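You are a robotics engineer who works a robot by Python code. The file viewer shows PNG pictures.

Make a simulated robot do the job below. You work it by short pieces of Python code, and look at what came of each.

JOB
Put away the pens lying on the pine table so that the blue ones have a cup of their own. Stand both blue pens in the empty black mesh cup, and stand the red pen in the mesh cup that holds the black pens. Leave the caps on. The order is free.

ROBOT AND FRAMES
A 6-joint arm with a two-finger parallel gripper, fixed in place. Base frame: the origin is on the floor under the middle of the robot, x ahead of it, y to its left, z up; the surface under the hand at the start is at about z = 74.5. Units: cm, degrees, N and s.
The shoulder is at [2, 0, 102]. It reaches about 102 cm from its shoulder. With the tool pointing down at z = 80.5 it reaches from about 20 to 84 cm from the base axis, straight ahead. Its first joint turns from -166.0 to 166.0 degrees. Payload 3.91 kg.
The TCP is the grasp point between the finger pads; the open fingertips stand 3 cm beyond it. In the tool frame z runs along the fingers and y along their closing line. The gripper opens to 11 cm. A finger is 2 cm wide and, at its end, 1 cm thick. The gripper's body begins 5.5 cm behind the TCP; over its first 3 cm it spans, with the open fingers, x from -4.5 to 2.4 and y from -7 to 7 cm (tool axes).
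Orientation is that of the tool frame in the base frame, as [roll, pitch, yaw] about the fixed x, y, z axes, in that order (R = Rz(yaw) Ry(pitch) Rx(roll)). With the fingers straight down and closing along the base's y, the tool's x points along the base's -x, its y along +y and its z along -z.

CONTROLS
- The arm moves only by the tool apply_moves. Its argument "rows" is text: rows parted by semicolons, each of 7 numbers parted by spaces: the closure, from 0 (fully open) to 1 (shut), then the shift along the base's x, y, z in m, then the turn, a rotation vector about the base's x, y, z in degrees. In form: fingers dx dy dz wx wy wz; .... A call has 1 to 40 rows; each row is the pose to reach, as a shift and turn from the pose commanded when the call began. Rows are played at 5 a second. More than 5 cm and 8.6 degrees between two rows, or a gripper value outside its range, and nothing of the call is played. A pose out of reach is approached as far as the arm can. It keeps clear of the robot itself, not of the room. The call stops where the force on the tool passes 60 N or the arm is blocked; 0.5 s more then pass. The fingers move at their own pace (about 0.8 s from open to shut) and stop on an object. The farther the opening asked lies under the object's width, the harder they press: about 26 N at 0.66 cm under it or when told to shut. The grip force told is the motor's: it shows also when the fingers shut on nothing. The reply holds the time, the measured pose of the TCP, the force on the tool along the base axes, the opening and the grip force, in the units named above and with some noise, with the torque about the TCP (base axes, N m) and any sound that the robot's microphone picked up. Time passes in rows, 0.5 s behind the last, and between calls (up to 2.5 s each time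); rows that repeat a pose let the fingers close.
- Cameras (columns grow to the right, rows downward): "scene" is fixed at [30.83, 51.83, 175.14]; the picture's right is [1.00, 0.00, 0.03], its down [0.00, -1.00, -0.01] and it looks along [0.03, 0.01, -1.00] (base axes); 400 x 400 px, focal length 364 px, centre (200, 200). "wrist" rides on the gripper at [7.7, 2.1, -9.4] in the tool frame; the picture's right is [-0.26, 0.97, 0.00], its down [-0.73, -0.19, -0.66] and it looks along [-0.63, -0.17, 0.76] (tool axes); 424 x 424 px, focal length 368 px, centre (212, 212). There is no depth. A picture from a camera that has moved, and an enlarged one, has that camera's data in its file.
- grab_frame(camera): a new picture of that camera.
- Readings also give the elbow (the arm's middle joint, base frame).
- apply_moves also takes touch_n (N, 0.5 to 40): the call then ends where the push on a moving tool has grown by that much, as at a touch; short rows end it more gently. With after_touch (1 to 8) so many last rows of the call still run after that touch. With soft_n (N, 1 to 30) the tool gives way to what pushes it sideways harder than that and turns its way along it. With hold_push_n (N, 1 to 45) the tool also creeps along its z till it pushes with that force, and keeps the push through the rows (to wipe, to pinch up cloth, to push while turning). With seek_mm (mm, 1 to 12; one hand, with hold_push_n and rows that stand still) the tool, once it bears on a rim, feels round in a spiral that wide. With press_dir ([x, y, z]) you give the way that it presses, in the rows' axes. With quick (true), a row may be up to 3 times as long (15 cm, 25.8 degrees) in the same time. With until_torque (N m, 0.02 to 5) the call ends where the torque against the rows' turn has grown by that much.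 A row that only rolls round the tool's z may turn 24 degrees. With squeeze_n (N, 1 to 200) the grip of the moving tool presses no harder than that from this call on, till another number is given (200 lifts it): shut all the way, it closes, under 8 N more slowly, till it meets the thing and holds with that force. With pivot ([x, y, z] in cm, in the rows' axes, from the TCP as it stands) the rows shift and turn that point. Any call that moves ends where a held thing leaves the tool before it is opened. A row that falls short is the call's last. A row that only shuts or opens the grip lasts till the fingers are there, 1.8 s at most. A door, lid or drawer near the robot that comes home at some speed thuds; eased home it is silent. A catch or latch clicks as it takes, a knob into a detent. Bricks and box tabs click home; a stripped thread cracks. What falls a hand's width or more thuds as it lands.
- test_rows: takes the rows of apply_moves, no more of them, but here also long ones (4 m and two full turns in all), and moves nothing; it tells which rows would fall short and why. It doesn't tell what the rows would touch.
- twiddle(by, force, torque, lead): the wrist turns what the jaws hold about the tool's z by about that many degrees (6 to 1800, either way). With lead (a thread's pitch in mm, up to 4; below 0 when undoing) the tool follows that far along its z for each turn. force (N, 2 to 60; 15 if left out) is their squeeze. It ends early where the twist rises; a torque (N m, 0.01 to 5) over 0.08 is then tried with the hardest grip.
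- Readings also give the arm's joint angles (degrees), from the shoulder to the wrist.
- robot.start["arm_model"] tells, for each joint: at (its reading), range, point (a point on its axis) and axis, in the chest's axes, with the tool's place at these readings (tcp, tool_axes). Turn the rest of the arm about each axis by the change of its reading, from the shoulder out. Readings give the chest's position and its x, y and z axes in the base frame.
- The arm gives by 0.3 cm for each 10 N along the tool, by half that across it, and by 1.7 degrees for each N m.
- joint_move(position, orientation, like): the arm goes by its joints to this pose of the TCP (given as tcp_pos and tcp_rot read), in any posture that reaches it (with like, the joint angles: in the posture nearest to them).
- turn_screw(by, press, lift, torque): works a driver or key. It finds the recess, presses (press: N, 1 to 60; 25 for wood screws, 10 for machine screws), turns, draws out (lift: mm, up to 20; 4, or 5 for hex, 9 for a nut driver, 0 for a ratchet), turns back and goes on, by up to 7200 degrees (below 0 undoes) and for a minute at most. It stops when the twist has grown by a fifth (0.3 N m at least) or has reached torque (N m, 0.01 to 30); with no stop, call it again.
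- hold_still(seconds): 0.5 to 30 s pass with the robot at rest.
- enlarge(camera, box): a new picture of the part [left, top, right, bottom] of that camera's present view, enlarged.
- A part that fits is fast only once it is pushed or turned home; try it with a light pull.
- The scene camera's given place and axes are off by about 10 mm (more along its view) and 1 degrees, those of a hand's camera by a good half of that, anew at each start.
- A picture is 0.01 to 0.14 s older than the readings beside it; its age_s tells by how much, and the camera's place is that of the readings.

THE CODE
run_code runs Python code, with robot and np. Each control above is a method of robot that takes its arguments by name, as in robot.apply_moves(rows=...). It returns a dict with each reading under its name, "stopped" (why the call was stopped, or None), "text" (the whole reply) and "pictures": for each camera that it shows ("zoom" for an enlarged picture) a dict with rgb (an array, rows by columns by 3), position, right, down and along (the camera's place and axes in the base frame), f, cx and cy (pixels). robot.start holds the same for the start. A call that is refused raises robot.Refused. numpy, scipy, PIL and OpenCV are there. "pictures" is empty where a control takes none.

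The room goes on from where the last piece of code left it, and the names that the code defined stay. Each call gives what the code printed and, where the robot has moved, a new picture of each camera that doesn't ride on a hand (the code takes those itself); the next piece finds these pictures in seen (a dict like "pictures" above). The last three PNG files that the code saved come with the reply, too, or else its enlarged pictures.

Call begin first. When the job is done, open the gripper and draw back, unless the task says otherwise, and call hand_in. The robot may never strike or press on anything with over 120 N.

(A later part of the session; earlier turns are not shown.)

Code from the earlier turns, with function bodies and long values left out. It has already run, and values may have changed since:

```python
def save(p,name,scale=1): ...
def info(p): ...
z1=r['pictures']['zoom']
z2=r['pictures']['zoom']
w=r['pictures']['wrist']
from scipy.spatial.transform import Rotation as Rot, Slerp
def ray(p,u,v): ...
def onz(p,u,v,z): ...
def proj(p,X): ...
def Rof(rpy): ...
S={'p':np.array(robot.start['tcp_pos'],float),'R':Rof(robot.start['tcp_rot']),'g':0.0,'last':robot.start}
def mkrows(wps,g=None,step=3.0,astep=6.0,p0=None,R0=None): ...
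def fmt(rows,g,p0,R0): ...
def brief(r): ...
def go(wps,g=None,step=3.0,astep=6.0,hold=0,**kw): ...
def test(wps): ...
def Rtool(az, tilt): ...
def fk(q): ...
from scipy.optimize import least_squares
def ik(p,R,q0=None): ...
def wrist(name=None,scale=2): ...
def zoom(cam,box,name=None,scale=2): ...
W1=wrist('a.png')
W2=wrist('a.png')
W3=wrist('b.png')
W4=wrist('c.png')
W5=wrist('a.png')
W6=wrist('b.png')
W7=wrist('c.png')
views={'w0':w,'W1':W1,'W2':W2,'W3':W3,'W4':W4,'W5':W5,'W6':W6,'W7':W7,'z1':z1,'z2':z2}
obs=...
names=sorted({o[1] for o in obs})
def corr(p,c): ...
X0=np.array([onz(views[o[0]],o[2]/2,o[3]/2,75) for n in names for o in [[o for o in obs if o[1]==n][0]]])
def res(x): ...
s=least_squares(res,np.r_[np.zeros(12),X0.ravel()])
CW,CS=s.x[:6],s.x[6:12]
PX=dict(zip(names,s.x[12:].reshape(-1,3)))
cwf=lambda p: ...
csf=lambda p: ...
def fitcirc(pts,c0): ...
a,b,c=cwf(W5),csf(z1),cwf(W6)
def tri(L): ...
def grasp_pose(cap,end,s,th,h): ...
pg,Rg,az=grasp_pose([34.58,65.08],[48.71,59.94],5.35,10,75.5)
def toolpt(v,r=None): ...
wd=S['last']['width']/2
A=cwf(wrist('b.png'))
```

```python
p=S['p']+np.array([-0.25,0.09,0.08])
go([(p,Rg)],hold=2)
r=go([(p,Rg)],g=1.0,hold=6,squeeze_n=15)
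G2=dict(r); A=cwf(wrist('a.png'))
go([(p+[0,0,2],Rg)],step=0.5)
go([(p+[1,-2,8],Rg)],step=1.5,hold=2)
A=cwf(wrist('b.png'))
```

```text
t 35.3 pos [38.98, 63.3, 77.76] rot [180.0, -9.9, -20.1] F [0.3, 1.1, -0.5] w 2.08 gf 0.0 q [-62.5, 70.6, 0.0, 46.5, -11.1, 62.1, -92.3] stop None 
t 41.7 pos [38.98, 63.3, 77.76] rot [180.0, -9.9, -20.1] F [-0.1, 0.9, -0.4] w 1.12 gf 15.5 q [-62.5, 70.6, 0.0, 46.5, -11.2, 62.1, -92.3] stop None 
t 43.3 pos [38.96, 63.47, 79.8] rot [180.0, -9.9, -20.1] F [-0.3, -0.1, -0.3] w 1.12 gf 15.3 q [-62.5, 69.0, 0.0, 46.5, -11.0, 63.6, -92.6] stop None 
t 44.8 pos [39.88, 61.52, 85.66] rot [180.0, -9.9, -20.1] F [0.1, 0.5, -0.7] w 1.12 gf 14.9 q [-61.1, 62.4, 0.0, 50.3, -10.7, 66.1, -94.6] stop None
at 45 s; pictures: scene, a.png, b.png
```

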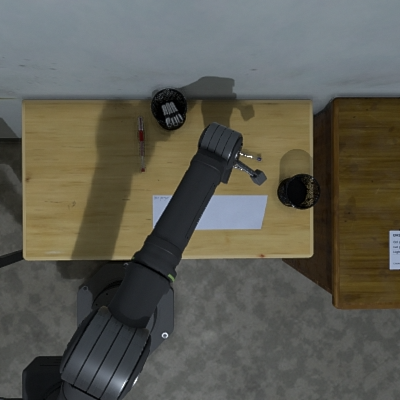

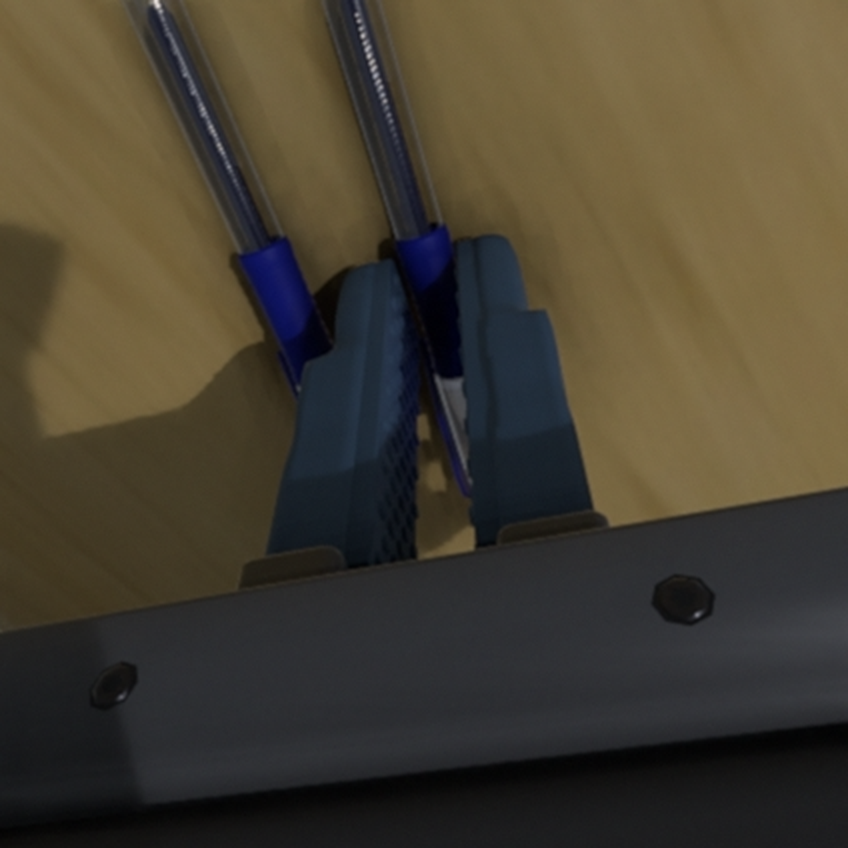

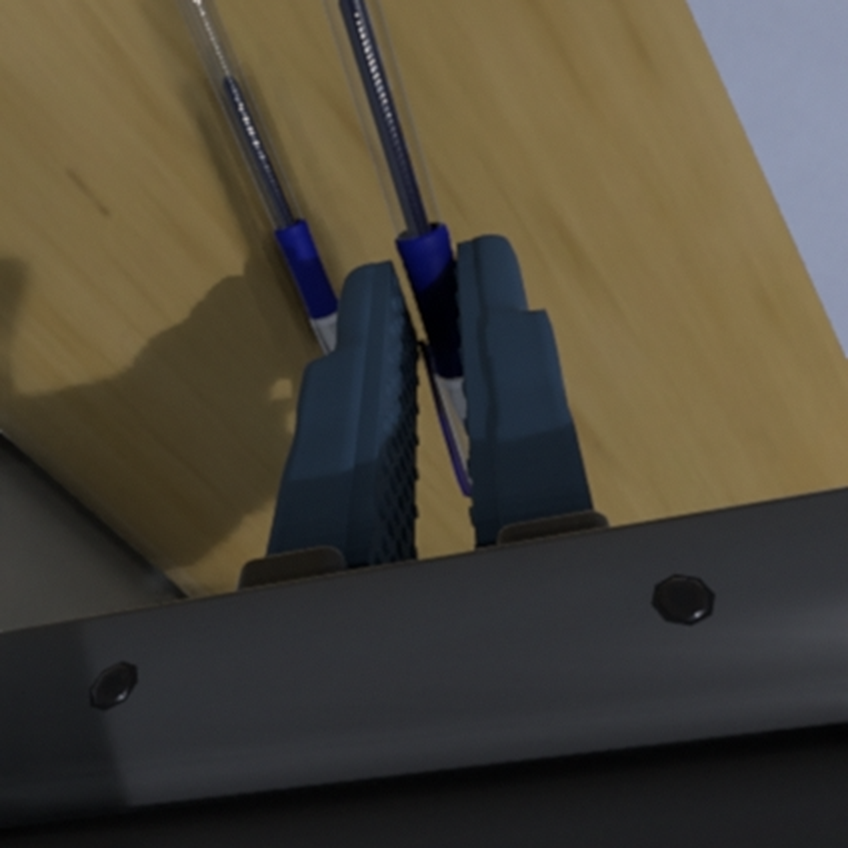

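```python
def res2(x):
    X=x[12:].reshape(-1,3)
    return np.r_[res(x),(X[names.index('pA'),2]-74.55)/0.02]
s2=least_squares(res2,s.x); print(s2.x[:12],np.sqrt(np.mean(s2.fun[:2*len(obs)]**2))); PX2=dict(zip(names,s2.x[12:].reshape(-1,3))); print(PX2)
CW1,CS1=CW.copy(),CS.copy()
CW,CS=s2.x[:6],s2.x[6:12]
a,b=cwf(W7),csf(z2)
print('cupE',fitcirc([(a,351,335),(a,596,340),(a,472,226),(a,472,452),(b,541,523),(b,745,523),(b,643,421),(b,643,625)],[59,54,84,4.5]))
a,b,c=cwf(W5),csf(z1),cwf(W6)
print('cupB',fitcirc([(a,267,362),(a,481,365),(a,375,456),(a,375,273),(b,274,246),(b,516,246),(b,395,123),(c,735,485),(c,625,400)],[25,75,84,4.5]))
A=cwf(wrist()); wd=0.56
for v in [(1,wd,3),(1,-wd,3)]: print(v,proj(A,toolpt(v))*2)
def intool(X,r): return Rof(r['tcp_rot']).inv().apply(np.array(X)-np.array(r['tcp_pos']))
tailT=intool([48.71,59.94,75.0],G2); capT=intool([34.58,65.08,75.05],G2); print(tailT,capT)
cupE=np.array([58.86,54.14,74.5])
def place_pose(tail_xyz,az,tilt,tT):
    R=Rtool(az,tilt); return np.array(tail_xyz)-R.apply(tT),R
for az in [20,45,70,90,110]:
    for dz in [0,13]:
        h=np.array([np.cos(np.radians(az)),np.sin(np.radians(az)),0])
        p,R=place_pose(cupE-2.2*h+[0,0,0.5+dz],az,58,tailT); q,ok=ik(p,R,[-45,50,0,70,40 if az>45 else -40,30,-40 if az>45 else 40]); print(az,dz,p,q,ok,fk(q)[2][[3,5]].round(0).tolist())
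```

```text
[-0.16 -0.38  0.34 -0.12  0.54 -0.22 -0.04 -0.37  0.57  0.24  0.23  0.43] 0.5166038714336627
{'b1g': array([40.97, 65.87, 75.13]), 'b1t': array([49.85, 63.16, 75.11]), 'b2g': array([39.47, 63.27, 75.15]), 'b2t': array([48.21, 60.11, 75.11]), 'pA': array([20.59, 53.62, 74.55]), 'pB': array([52.25, 53.33, 74.56]), 'pC': array([50.25, 44.06, 74.58]), 'rg': array([17.62, 69.97, 75.13]), 'rt': array([18.07, 60.53, 75.12])}
cupE (array([58.85, 54.13, 84.81,  4.46]), np.float64(0.14413778797761534))
cupB (array([25.82, 75.45, 84.65,  4.48]), np.float64(0.07469345132555638))
(1, 0.56, 3) [454.69 241.33]
(1, -0.56, 3) [399.2  255.23]
[ 9.66 -0.19  4.49] [-5.14 -0.16  1.85]
20 0 [57.96 54.01 85.57] [ -50.49   59.89    0.     72.61 -103.45   26.26  122.26] True [[24.0, 27.0, 126.0], [42.0, 48.0, 96.0]]
20 13 [57.96 54.01 98.57] [-50.5   48.18   0.    72.19 -78.47  26.06  94.54] True [[21.0, 23.0, 132.0], [42.0, 48.0, 109.0]]
45 0 [58.1  53.65 85.57] [-43.35  58.01   0.    76.9   -6.23 -12.97   5.2 ] True [[27.0, 23.0, 127.0], [46.0, 41.0, 96.0]]
45 13 [58.1  53.65 98.57] [-43.35  45.89   0.    76.49 -75.17  -1.45  74.29] True [[22.0, 19.0, 133.0], [46.0, 41.0, 109.0]]
70 0 [58.38 53.37 85.57] [ -36.29   60.15    0.     72.01   99.71   28.52 -120.49] True [[30.0, 21.0, 126.0], [52.0, 37.0, 96.0]]
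70 13 [58.38 53.37 98.57] [-36.29  48.49   0.    71.59  77.42  28.83 -95.17] True [[26.0, 17.0, 132.0], [52.0, 37.0, 109.0]]
90 0 [58.67 53.25 85.57] [ -32.33   64.73    0.     61.77   77.7    47.18 -112.15] True [[33.0, 20.0, 123.0], [59.0, 36.0, 96.0]]
90 13 [58.67 53.25 98.57] [-32.33  53.87   0.    61.33  68.21  50.51 -97.79] True [[29.0, 17.0, 129.0], [59.0, 36.0, 109.0]]
110 0 [58.99 53.24 85.57] [ -30.39   72.01    0.     45.92   64.57   67.46 -109.79] True [[36.0, 20.0, 118.0], [65.0, 37.0, 96.0]]
110 13 [58.99 53.24 98.57] [-30.39  62.08   0.    45.41  61.15  72.24 -99.89] True [[33.0, 18.0, 124.0], [65.0, 37.0, 109.0]]
at 47 s; pictures: none, as the robot has not moved
```

```python
tailT=np.array([9.66,-0.05,4.42]); capT=np.array([-5.14,0,1.82])
tgt=cupE+[1.2,-2.0,0]
p1,R1=place_pose(tgt+[0,0,13.5],90,58,tailT)
wps=[([42,58,99],Rg),([50,54,101],Rtool(125,24)),(p1,R1)]
q=S['last']['joint angles']
for p,R in mkrows(wps,step=6,astep=12):
    q,ok=ik(p,R,q); print(p,q,ok,p+R.apply(tailT))
test(wps)
go(wps,step=2.5,astep=4,hold=3)
A=cwf(wrist('a.png')); Z=csf(zoom('scene',[255,145,345,235],'b.png'))
print(toolpt(tailT),proj(Z,toolpt(tailT))*2,proj(Z,toolpt(capT))*2,proj(A,toolpt(tailT))*2)
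```

```text
[40.69 60.31 90.13] [-60.13  58.52   0.    50.97 -10.55  69.11 -96.23] True [50.37 56.85 87.46]
[41.35 59.16 94.57] [-59.19  54.91   0.    50.99 -10.3   72.48 -97.85] True [51.03 55.69 91.89]
[42. 58. 99.] [-58.24  51.74   0.    50.16 -10.08  76.26 -99.52] True [51.68 54.53 96.32]
[43.6 57.2 99.4] [-54.85  51.93   0.    48.81  -3.11  77.14 -97.57] True [52.5  52.87 95.55]
[45.2 56.4 99.8] [-51.47  52.21   0.    47.75   3.82  77.84 -95.4 ] True [53.12 51.39 94.8 ]
[ 46.8  55.6 100.2] [-48.15  52.55   0.    46.99  10.71  78.29 -93.02] True [53.57 50.13 94.11]
[ 48.4  54.8 100.6] [-44.91  52.92   0.    46.57  17.56  78.45 -90.48] True [53.87 49.09 93.51]
[ 50.  54. 101.] [-41.79  53.31   0.    46.51  24.36  78.29 -87.83] True [54.07 48.27 93.03]
[ 52.    53.9  100.51] [-39.2   53.22   0.    49.03  31.36  72.39 -87.65] True [55.12 48.71 91.78]
[ 54.    53.8  100.01] [-36.89  53.37   0.    51.57  38.94  66.59 -88.31] True [56.22 49.34 90.63]
[56.01 53.71 99.52] [-34.88  53.79   0.    54.01  47.29  61.04 -89.91] True [57.4  50.14 89.61]
[58.01 53.61 99.03] [-33.21  54.51   0.    56.25  56.61  55.92 -92.53] True [58.67 51.08 88.73]
[60.01 53.51 98.53] [-31.91  55.53   0.    58.2   67.06  51.42 -96.23] True [60.06 52.14 88.  ]
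every row is in reach
t 56.0 pos [59.87, 53.49, 98.64] rot [-180.0, 57.6, -90.0] F [0.6, -0.2, 0.6] w 1.12 gf 15.2 q [-32.0, 55.4, 0.0, 58.2, 66.6, 51.5, -95.9] stop None 
[59.92 52.05 88.12] [501.5  482.53] [698.39 224.88] [ 251.41 -368.94]
at 56 s; pictures: scene, a.png, b.png
```

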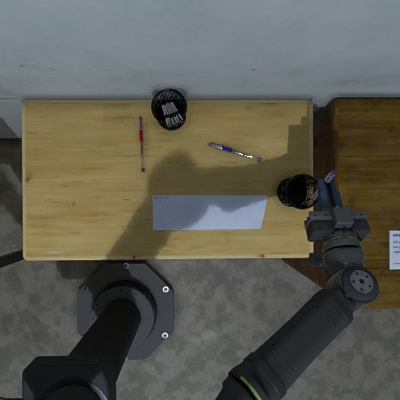

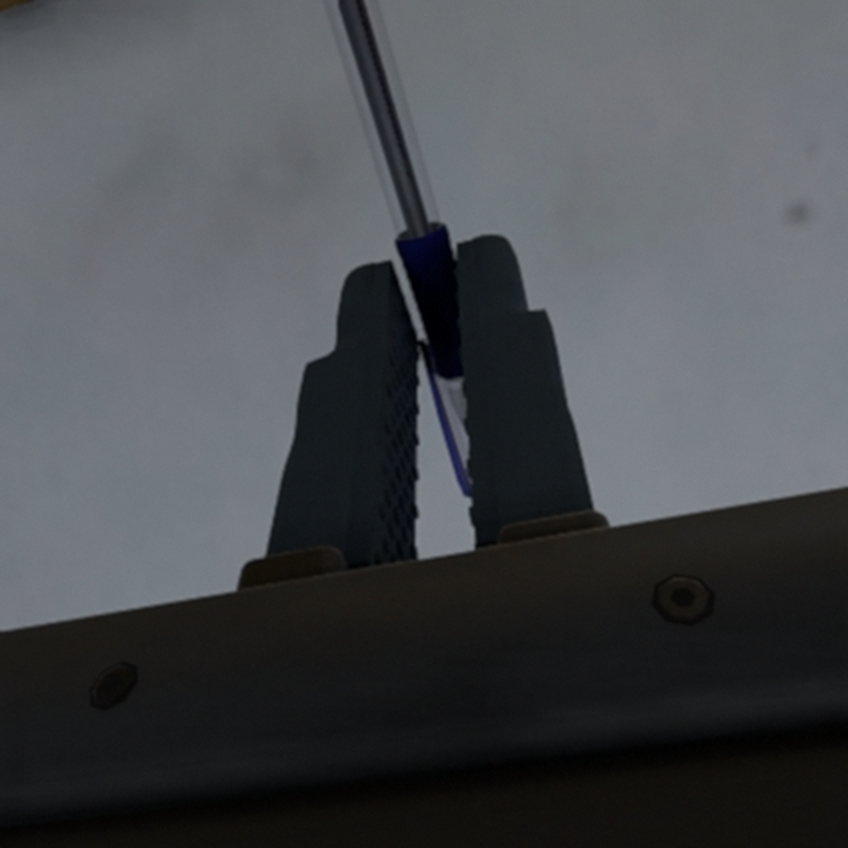

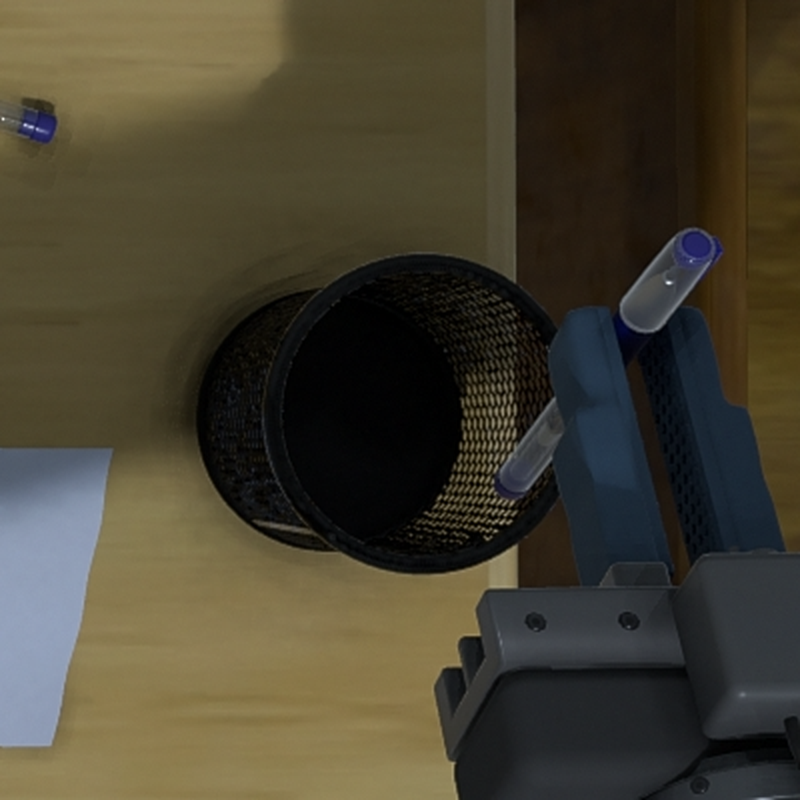

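```python
p2,_=place_pose(tgt+[0,0,2.2],90,58,tailT)
go([(p2,R1)],step=0.8,hold=2,touch_n=3)
A=cwf(wrist('a.png')); Z=csf(zoom('scene',[255,145,345,235],'b.png'))
print(toolpt(tailT),proj(Z,toolpt(tailT))*2,proj(Z,toolpt(capT))*2)
```

```text
t 63.4 pos [60.02, 53.45, 87.22] rot [-180.0, 57.6, -90.0] F [-0.1, -0.3, -0.8] w 1.12 gf 15.0 q [-31.9, 64.6, 0.0, 58.8, 74.4, 48.3, -108.0] stop None 
[60.07 52.01 76.7 ] [382.8  486.92] [533.8  264.67]
at 64 s; pictures: scene, a.png, b.png
```

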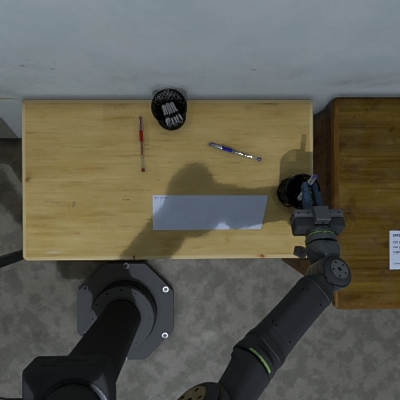

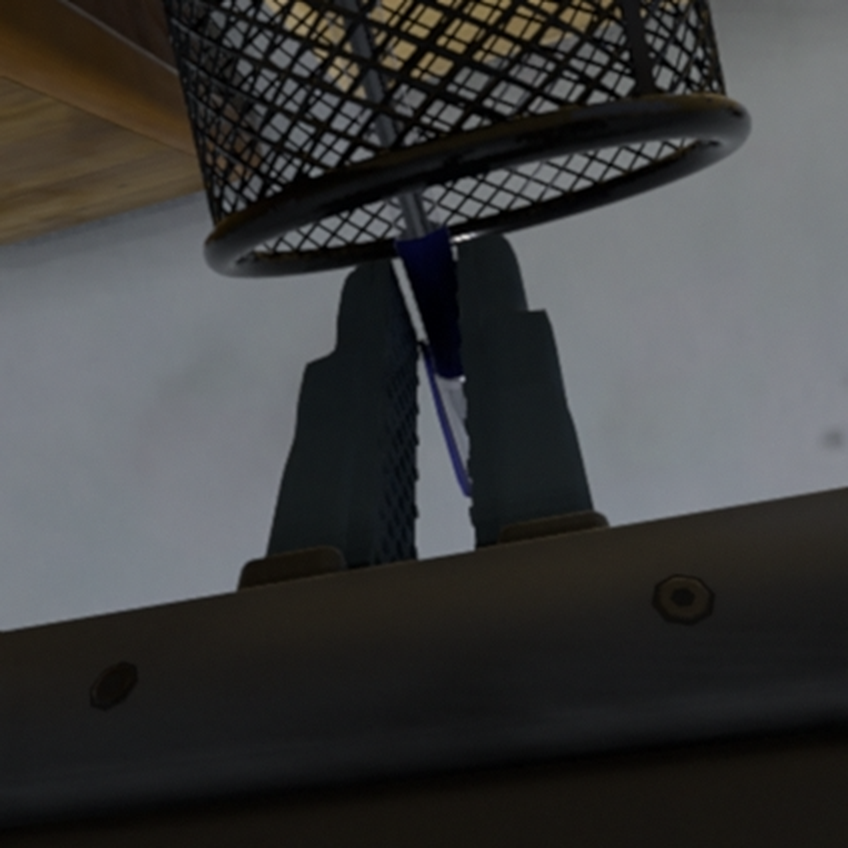

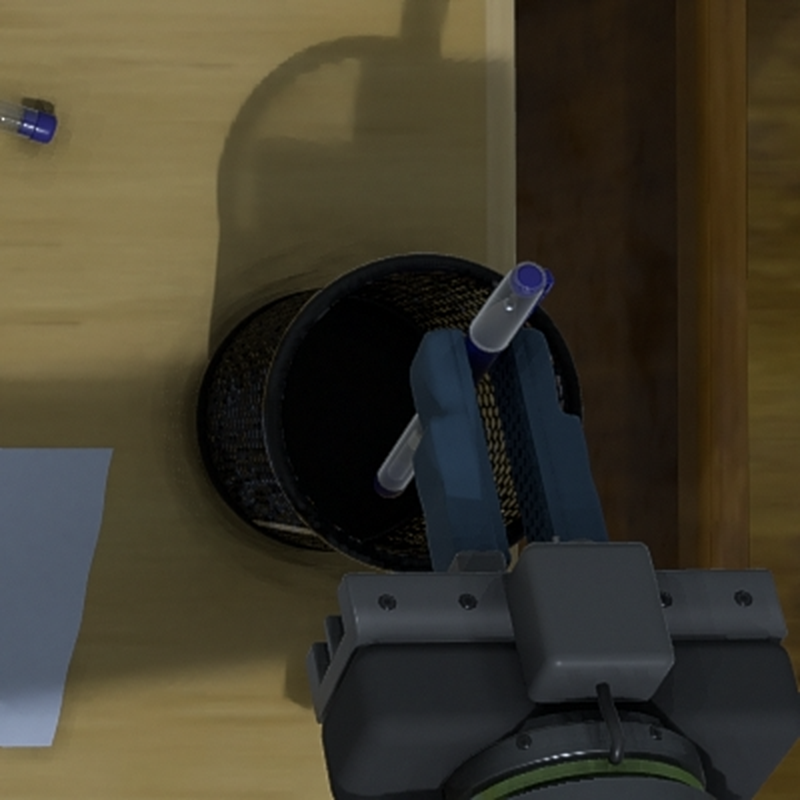

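```python
tgt=cupE+[0.75,-2.0,0]
p2,_=place_pose(tgt+[0,0,1.6],90,58,tailT)
go([(p2,R1)],step=0.4,hold=2)
p3,_=place_pose(tgt+[0,0,0.25],90,58,tailT)
go([(p3,R1)],step=0.12,hold=1,touch_n=1.5)
A=cwf(wrist('a.png')); Z=csf(zoom('scene',[255,145,345,235],'b.png'))
print(toolpt(tailT))
```

```text
t 66.7 pos [59.5, 53.51, 86.53] rot [-180.0, 57.8, -89.8] F [0.3, -0.2, -0.2] w 1.12 gf 15.6 q [-32.1, 64.7, 0.0, 59.8, 75.3, 47.9, -109.3] stop None 
STOP/short 0.25595614550197654
t: 69.6
tcp_pos: [59.66, 53.51, 85.52]
tcp_rot: [-180.0, 57.8, -89.8]
contact_force: [-0.1, -0.6, -0.2]
torque: [0.0, 0.0, 0.0]
width: 1.12
gripper_force: 15.0
joint angles: [-32.1, 65.7, 0.0, 59.5, 76.0, 47.7, -110.2]
elbow: [33.43, 20.0, 121.94]
joints allow a turn about the tool's z of: [280.0, -60.0]
chest position: [0.06, -0.05, 101.98]
chest axes: [[1.0, 0.0, 0.0], [0.0, 1.0, 0.0], [0.0, 0.0, 1.0]]
stopped in row 12: the force on the tool changed by as much as was asked; the commanded pose now lies on the row's line, as far along as the tool got
[59.71 52.1  74.99]
at 70 s; pictures: scene, a.png, b.png
```

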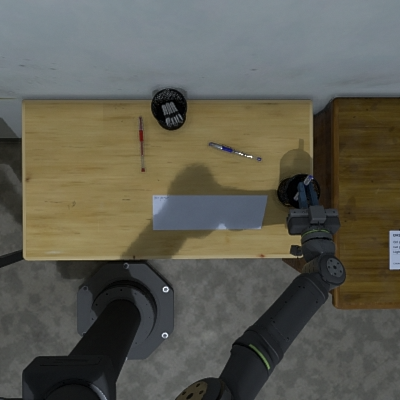

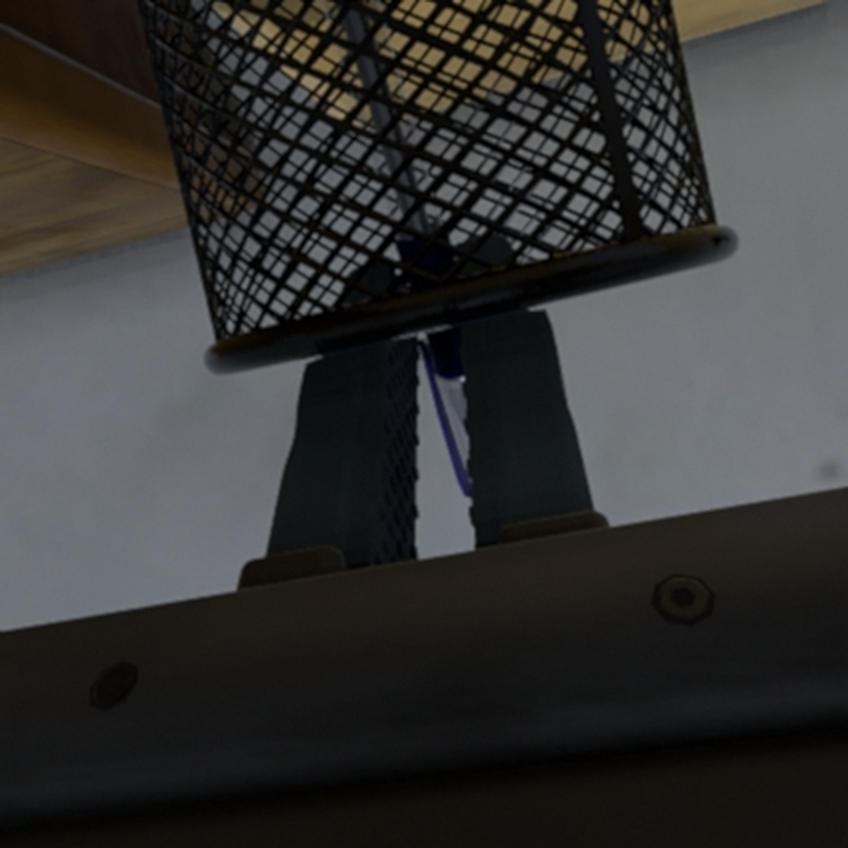

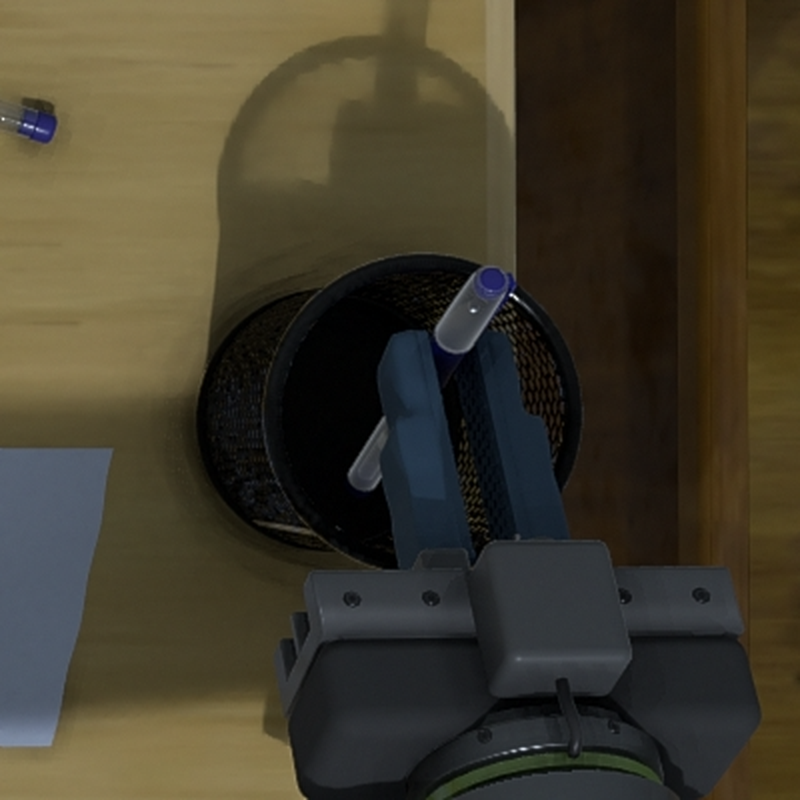

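```python
p=S['p'].copy(); R=S['R']
go([(p,R)],g=0.83,hold=5)
Z=csf(zoom('scene',[255,145,345,235],'a.png'))
go([(p+[0,-1.5,2.5],R),(p+[0,-5,8],R)],step=1.0)
go([(p+[0,-7,12],R1)],step=2.0,hold=2)
Z=csf(zoom('scene',[255,145,345,235],'b.png'))
```

```text
t 74.2 pos [59.66, 53.51, 85.52] rot [-180.0, 57.8, -89.8] F [0.8, -0.4, -0.1] w 1.83 gf 0.0 q [-32.1, 65.7, 0.0, 59.4, 76.0, 47.7, -110.2] stop None 
t 76.6 pos [59.51, 48.36, 93.58] rot [-180.0, 57.8, -89.8] F [-0.2, 0.4, -0.2] w 1.83 gf 0.1 q [-28.4, 55.8, 0.0, 66.0, 71.9, 51.6, -107.1] stop None 
t 77.9 pos [59.55, 46.47, 97.62] rot [179.9, 58.3, -90.4] F [-0.1, 0.5, -0.9] w 1.83 gf 0.1 q [-26.8, 51.4, 0.0, 67.9, 70.4, 53.4, -104.8] stop None
at 78 s; pictures: scene, a.png, b.png
```

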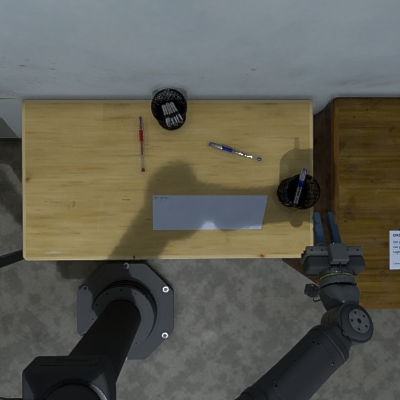

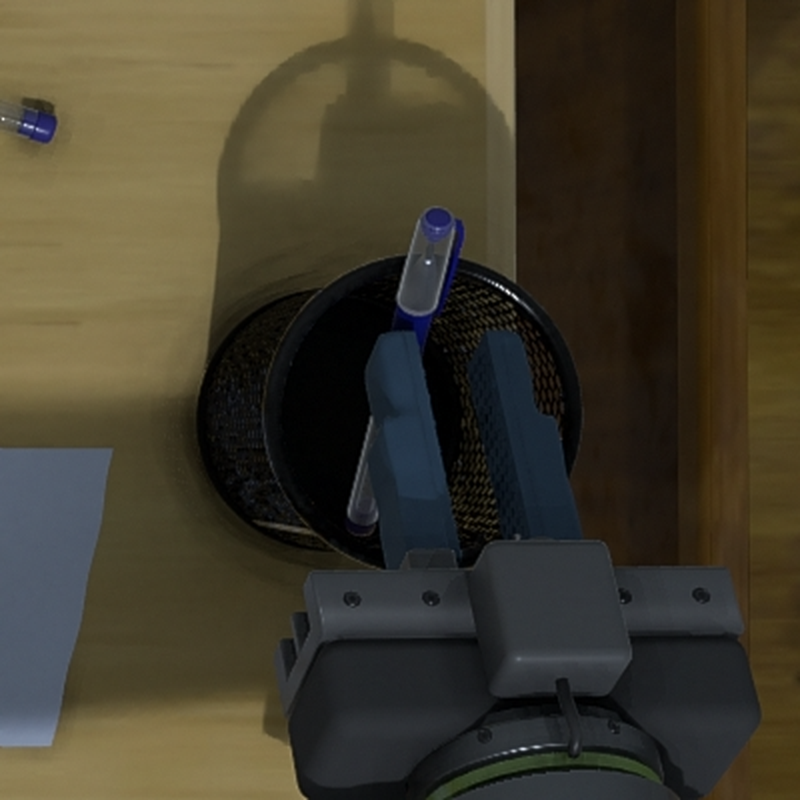

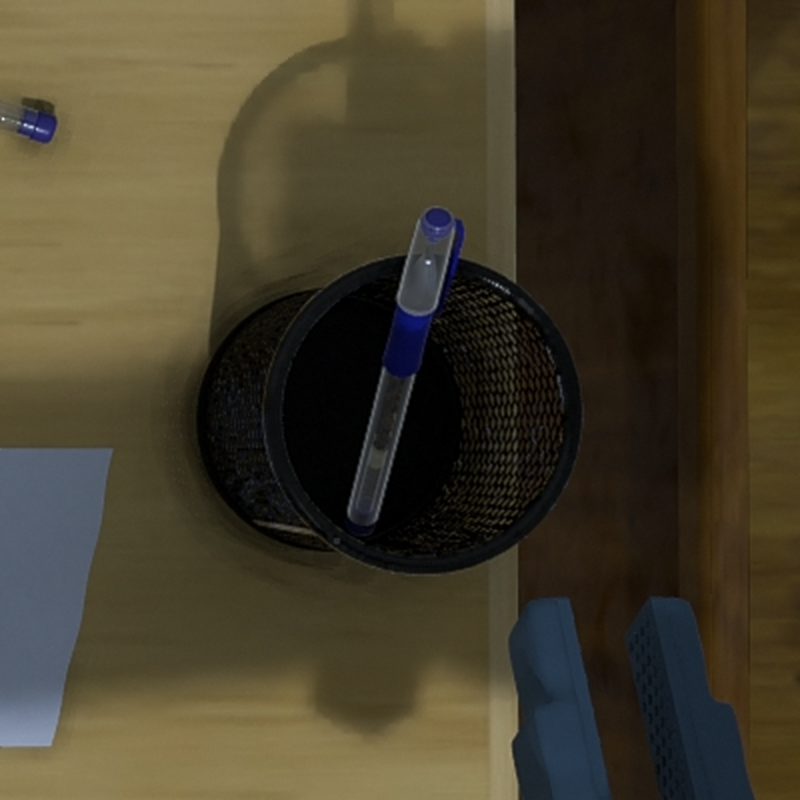

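```python
pg,Rg,az=grasp_pose([35.97,67.5],[50.3,62.95],5.3,10,74.75); print(pg,az)
go([([50,54,101],Rtool(125,24)),([42,61,98],Rg),(pg+[0,0,12],Rg)],g=0.80,astep=5)
go([(pg+[0,0,3],Rg)],hold=3,step=1.5,touch_n=4)
A=cwf(wrist('a.png'))
print(proj(A,PX2['b1g'])*2)
Z=zoom('scene',[150,90,270,210],'b.png')
```

```text
[40.52 66.05 77.7 ] 162.38453946659507
t 83.4 pos [40.36, 66.18, 89.63] rot [-179.8, -9.9, -17.8] F [0.3, 0.3, -0.1] w 2.22 gf 0.0 q [-62.5, 66.5, 0.0, 36.1, -9.9, 75.8, -97.4] stop None 
t 87.7 pos [40.34, 66.01, 80.73] rot [-179.7, -9.7, -17.8] F [0.4, -0.4, 0.2] w 2.22 gf 0.1 q [-62.3, 72.4, 0.0, 37.9, -10.3, 68.1, -96.2] stop None 
[441.47 252.81]
at 88 s; pictures: scene, a.png, b.png
```

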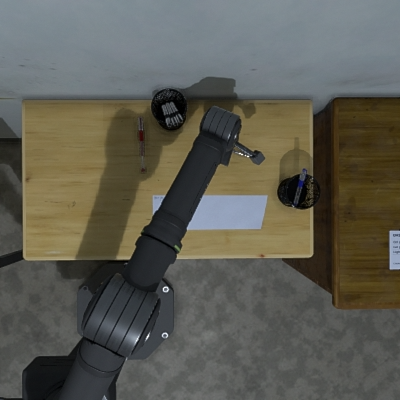

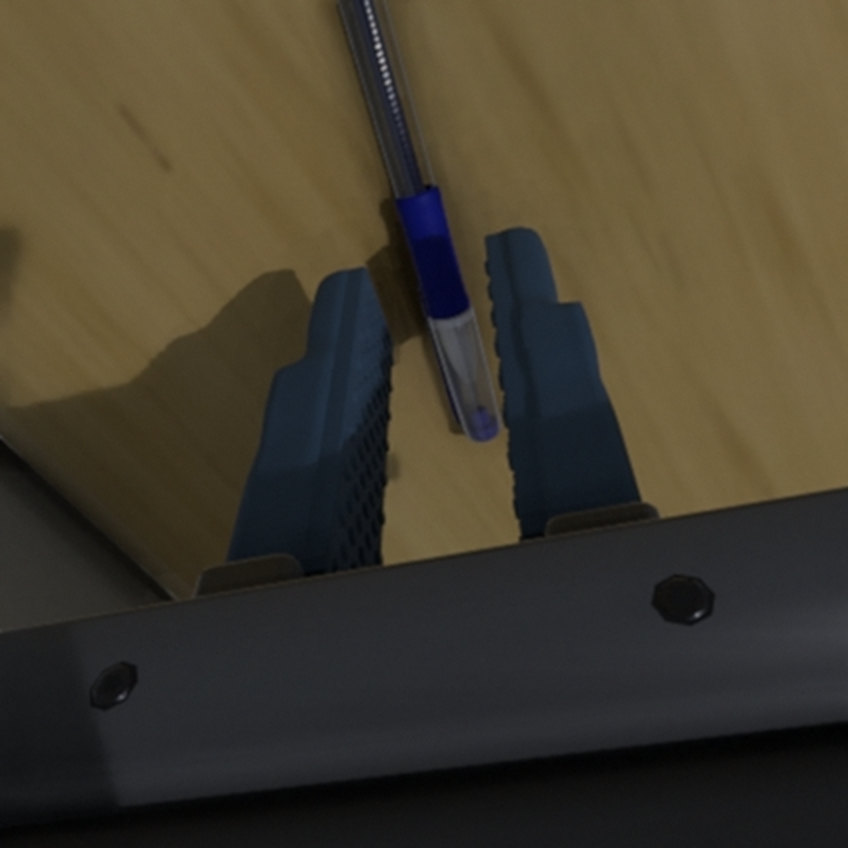

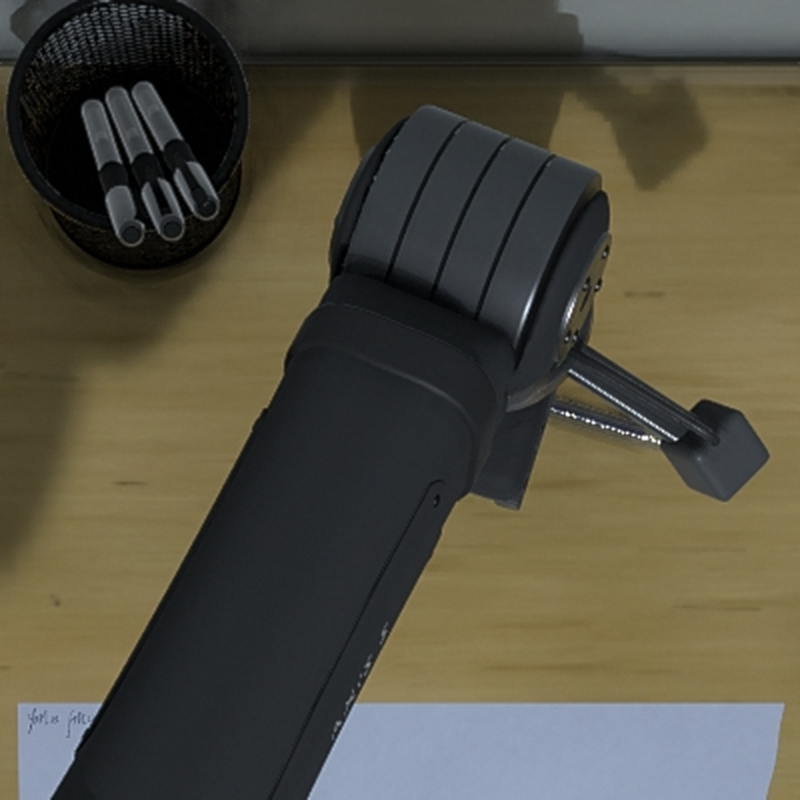

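```python
pg2=pg+[0.15,0.15,0]
go([(pg2+[0,0,0.7],Rg)],step=0.6,touch_n=4)
r=go([(pg2+[0,0,0.03],Rg)],step=0.15,hold=2,touch_n=3)
A=cwf(wrist('a.png'))
p=S['p'].copy()
r=go([(p,Rg)],g=1.0,hold=4,squeeze_n=15); G1=dict(r)
go([(p+[0,0,2],Rg)],step=0.5)
go([(p+[1,-2,8],Rg)],step=1.5,hold=2)
A=cwf(wrist('b.png'))
```

```text
t 89.1 pos [40.49, 65.98, 78.34] rot [-179.7, -9.7, -17.8] F [-0.1, 0.5, 0.0] w 2.22 gf 0.1 q [-62.3, 74.4, 0.0, 37.2, -10.4, 66.7, -95.9] stop None 
t 90.7 pos [40.66, 66.21, 77.9] rot [-179.7, -9.7, -17.8] F [-1.2, -1.4, 0.5] w 2.22 gf 0.0 q [-62.3, 75.2, 0.0, 36.7, -10.4, 66.5, -95.9] stop None 
t 92.7 pos [40.59, 66.08, 77.78] rot [-179.7, -9.7, -17.8] F [0.1, -0.5, 0.0] w 0.95 gf 15.3 q [-62.3, 75.1, 0.0, 36.7, -10.4, 66.5, -95.9] stop None 
t 93.9 pos [40.61, 66.23, 79.77] rot [-179.7, -9.7, -17.8] F [-0.3, -0.5, -0.3] w 0.95 gf 15.3 q [-62.3, 73.4, 0.0, 37.1, -10.3, 67.7, -96.2] stop None 
t 95.4 pos [41.57, 64.22, 85.74] rot [-179.6, -9.6, -17.7] F [-0.1, -0.3, 0.0] w 0.95 gf 15.1 q [-60.8, 66.9, 0.0, 41.3, -10.1, 69.8, -98.0] stop None
at 95 s; pictures: scene, a.png, b.png
```

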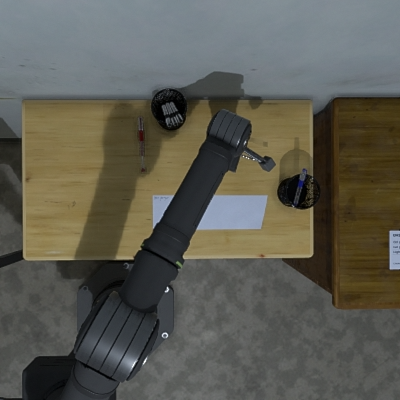

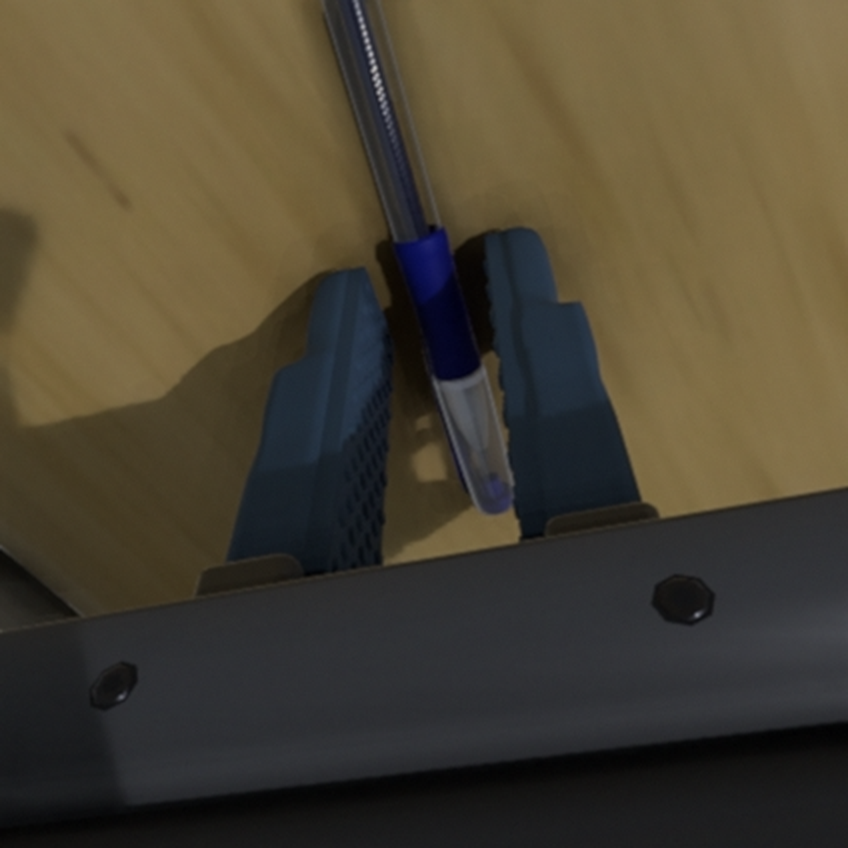

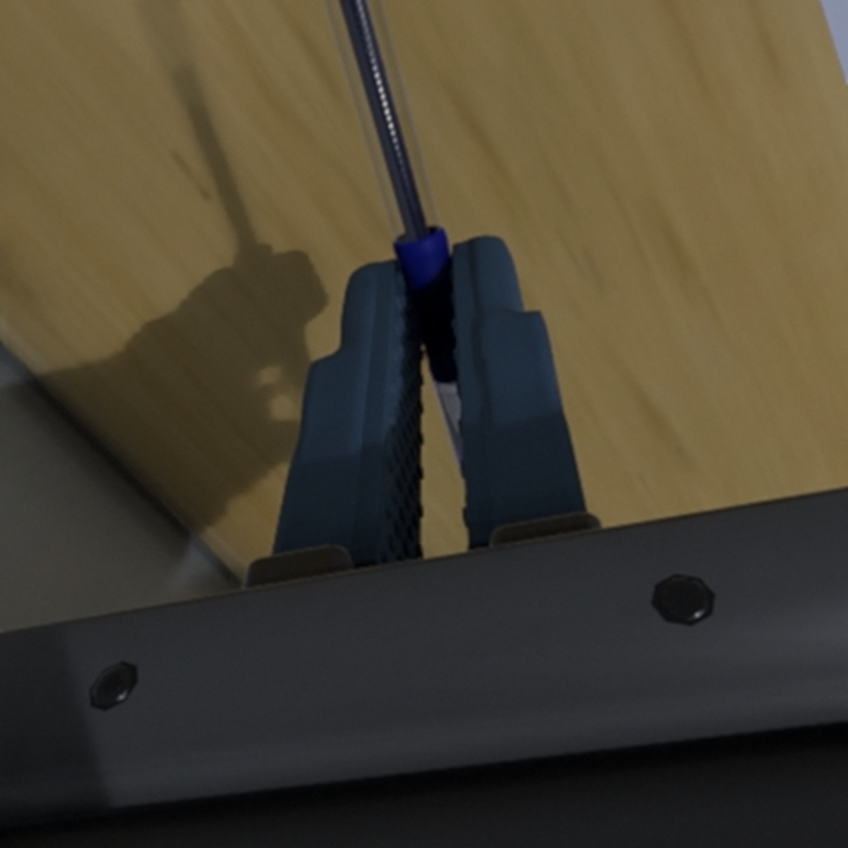

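```python
tgt=cupE+[-1.1,-1.9,0]
p1,R1=place_pose(tgt+[0,0,13.5],90,64,tailT)
wps=[([42,58,99],Rg),([50,54,101],Rtool(125,27)),(p1,R1)]
test(wps)
go(wps,step=2.5,astep=4,hold=3)
Z=csf(zoom('scene',[255,145,345,235],'a.png'))
print(toolpt(tailT),proj(Z,toolpt(tailT))*2,proj(Z,toolpt(capT))*2)
```

```text
every row is in reach
t 102.7 pos [57.55, 52.63, 98.72] rot [-179.6, 64.2, -89.7] F [0.5, 0.3, 0.2] w 0.95 gf 15.6 q [-31.5, 52.8, 0.0, 66.4, 79.0, 51.3, -108.1] stop None 
[57.63 52.41 88.1 ] [417.01 470.05] [606.24 280.14]
at 103 s; pictures: scene, a.png
```

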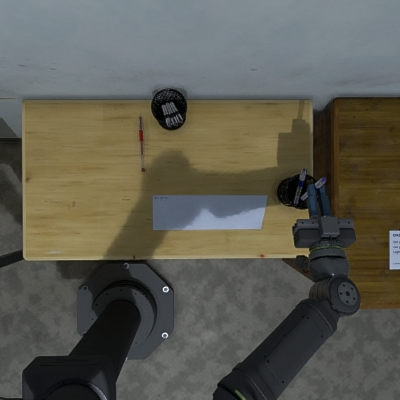

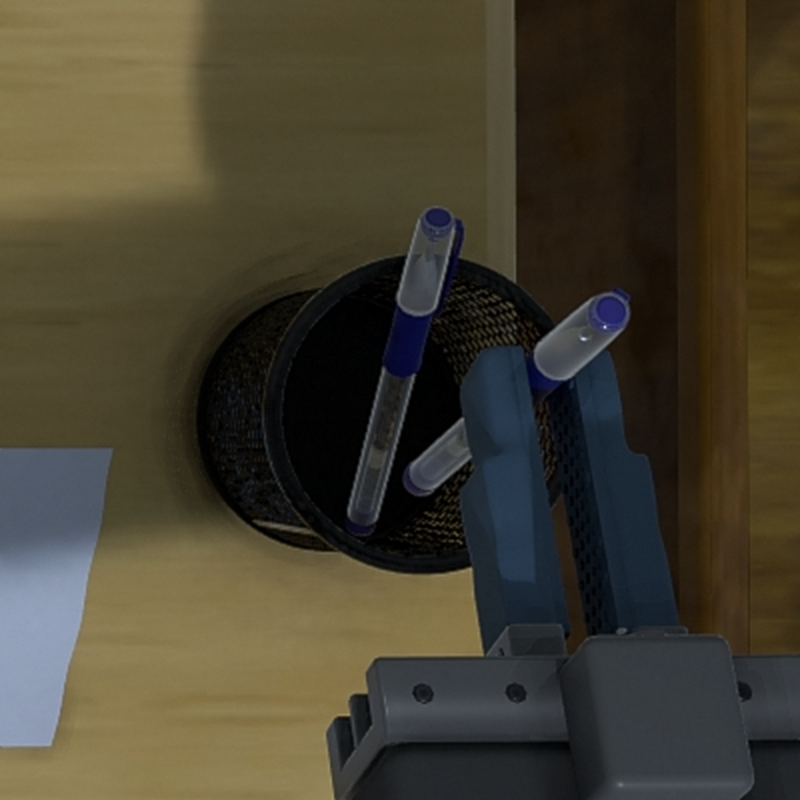

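```python
p2,_=place_pose(tgt+[0,0,2.0],90,64,tailT)
go([(p2,R1)],step=0.8,hold=2,touch_n=3)
Z=csf(zoom('scene',[255,145,345,235],'a.png'))
if not S['last']['stopped']:
    p3,_=place_pose(tgt+[0,0,0.3],90,64,tailT)
    go([(p3,R1)],step=0.12,hold=1,touch_n=1.5)
A=cwf(wrist('b.png')); Z=csf(zoom('scene',[255,145,345,235],'c.png'))
print(toolpt(tailT))
```

```text
t 107.9 pos [57.6, 52.54, 87.09] rot [-179.6, 64.2, -89.7] F [0.3, -0.3, -0.2] w 0.95 gf 15.5 q [-31.5, 63.1, 0.0, 66.3, 87.3, 50.1, -121.1] stop None 
STOP/short 0.20620300400244299
t: 111.6
tcp_pos: [57.58, 52.5, 85.58]
tcp_rot: [-179.6, 64.2, -89.7]
contact_force: [1.1, 0.1, 0.6]
torque: [-0.01, -0.02, -0.01]
width: 0.95
gripper_force: 15.4
joint angles: [-31.5, 64.6, 0.0, 65.8, 88.2, 50.1, -122.5]
elbow: [33.42, 18.97, 122.76]
joints allow a turn about the tool's z of: [290.0, -50.0]
chest position: [0.06, -0.05, 101.98]
chest axes: [[1.0, 0.0, 0.0], [0.0, 1.0, 0.0], [0.0, 0.0, 1.0]]
stopped in row 16: the force on the tool changed by as much as was asked; the commanded pose now lies on the row's line, as far along as the tool got
[57.66 52.28 74.96]
at 112 s; pictures: scene, a.png, b.png, c.png
```

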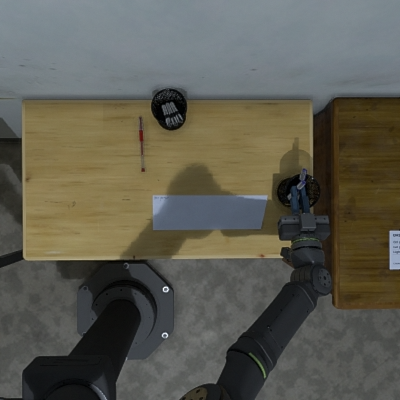

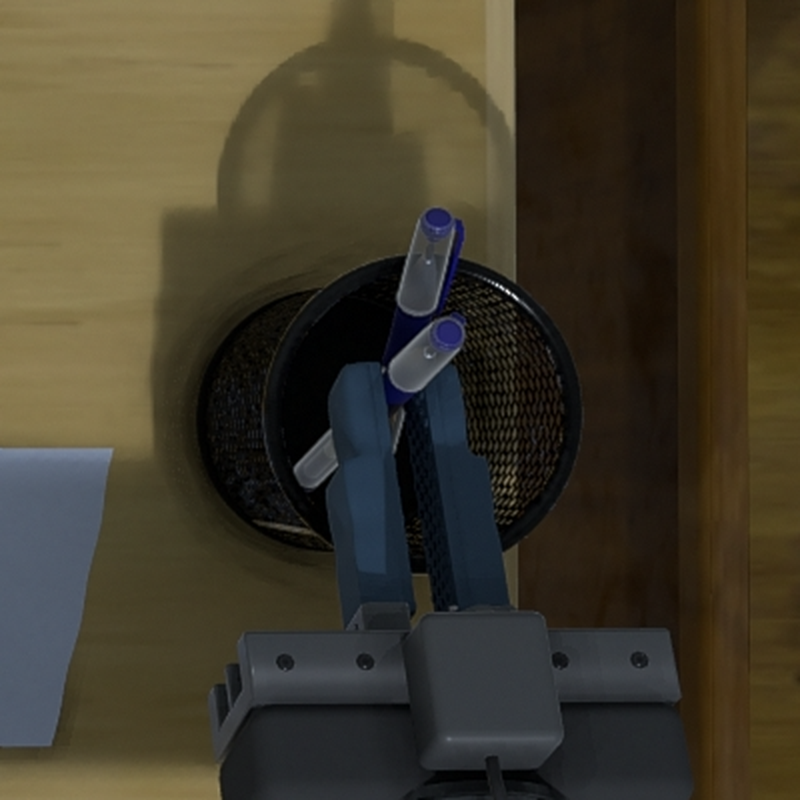

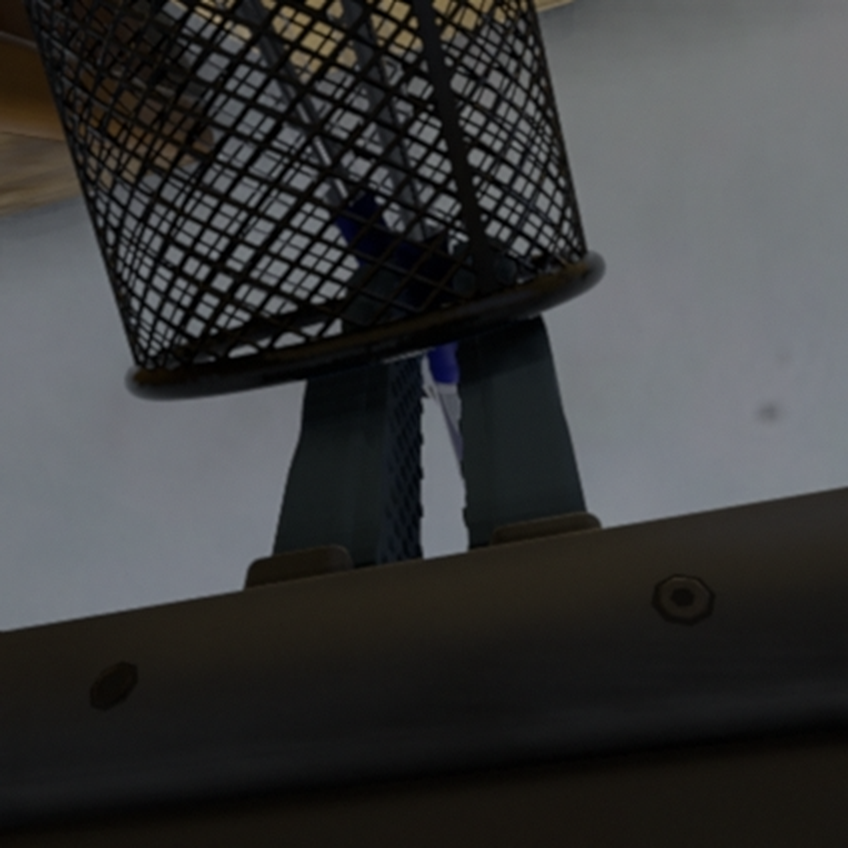

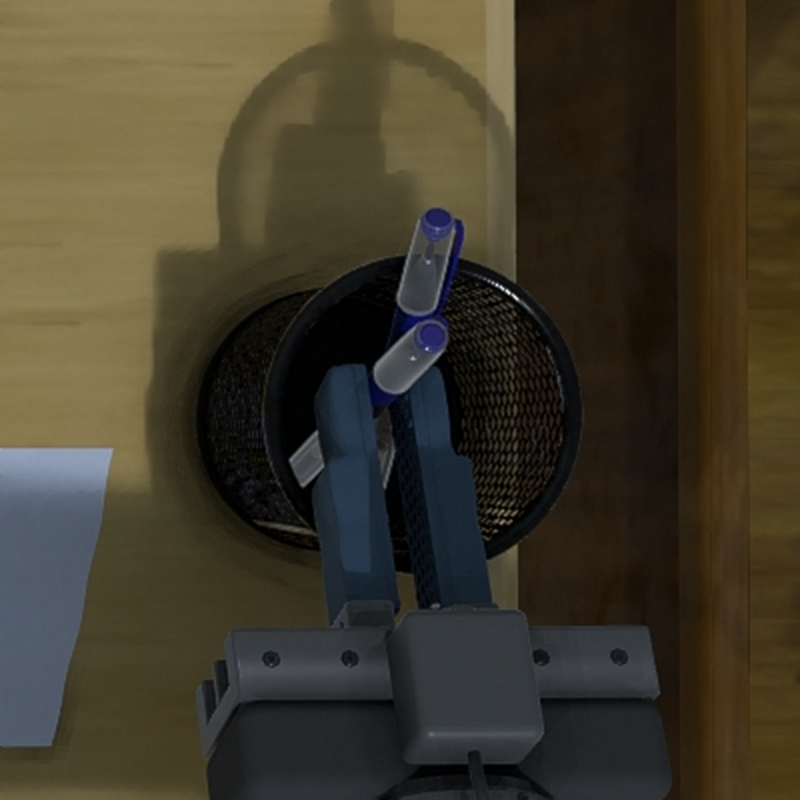

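```python
p=S['p'].copy(); R=S['R']
go([(p,R)],g=0.84,hold=5)
Z=csf(zoom('scene',[255,145,345,235],'a.png'))
go([(p+[0,-1.5,2.5],R),(p+[0,-5,8],R)],step=1.0)
go([(p+[0,-7,12],R1)],step=2.0,hold=2)
Z=csf(zoom('scene',[255,145,345,235],'b.png'))
Zr=csf(zoom('scene',[120,70,220,190],'c.png'))
```

```text
t 113.4 pos [57.58, 52.5, 85.58] rot [-179.6, 64.2, -89.7] F [-1.0, -1.1, 0.2] w 1.75 gf 0.0 q [-31.5, 64.6, 0.0, 65.8, 88.2, 50.1, -122.5] stop None 
t 115.9 pos [57.55, 47.53, 93.53] rot [-179.6, 64.2, -89.7] F [-0.6, 0.2, 0.3] w 1.75 gf 0.0 q [-27.6, 54.5, 0.0, 72.4, 83.1, 53.3, -118.3] stop None 
t 117.0 pos [57.53, 45.39, 97.56] rot [-179.6, 64.2, -89.8] F [-0.2, -0.4, -0.7] w 1.75 gf 0.1 q [-25.9, 50.0, 0.0, 74.0, 80.2, 55.1, -115.0] stop None
at 117 s; pictures: scene, a.png, b.png, c.png
```

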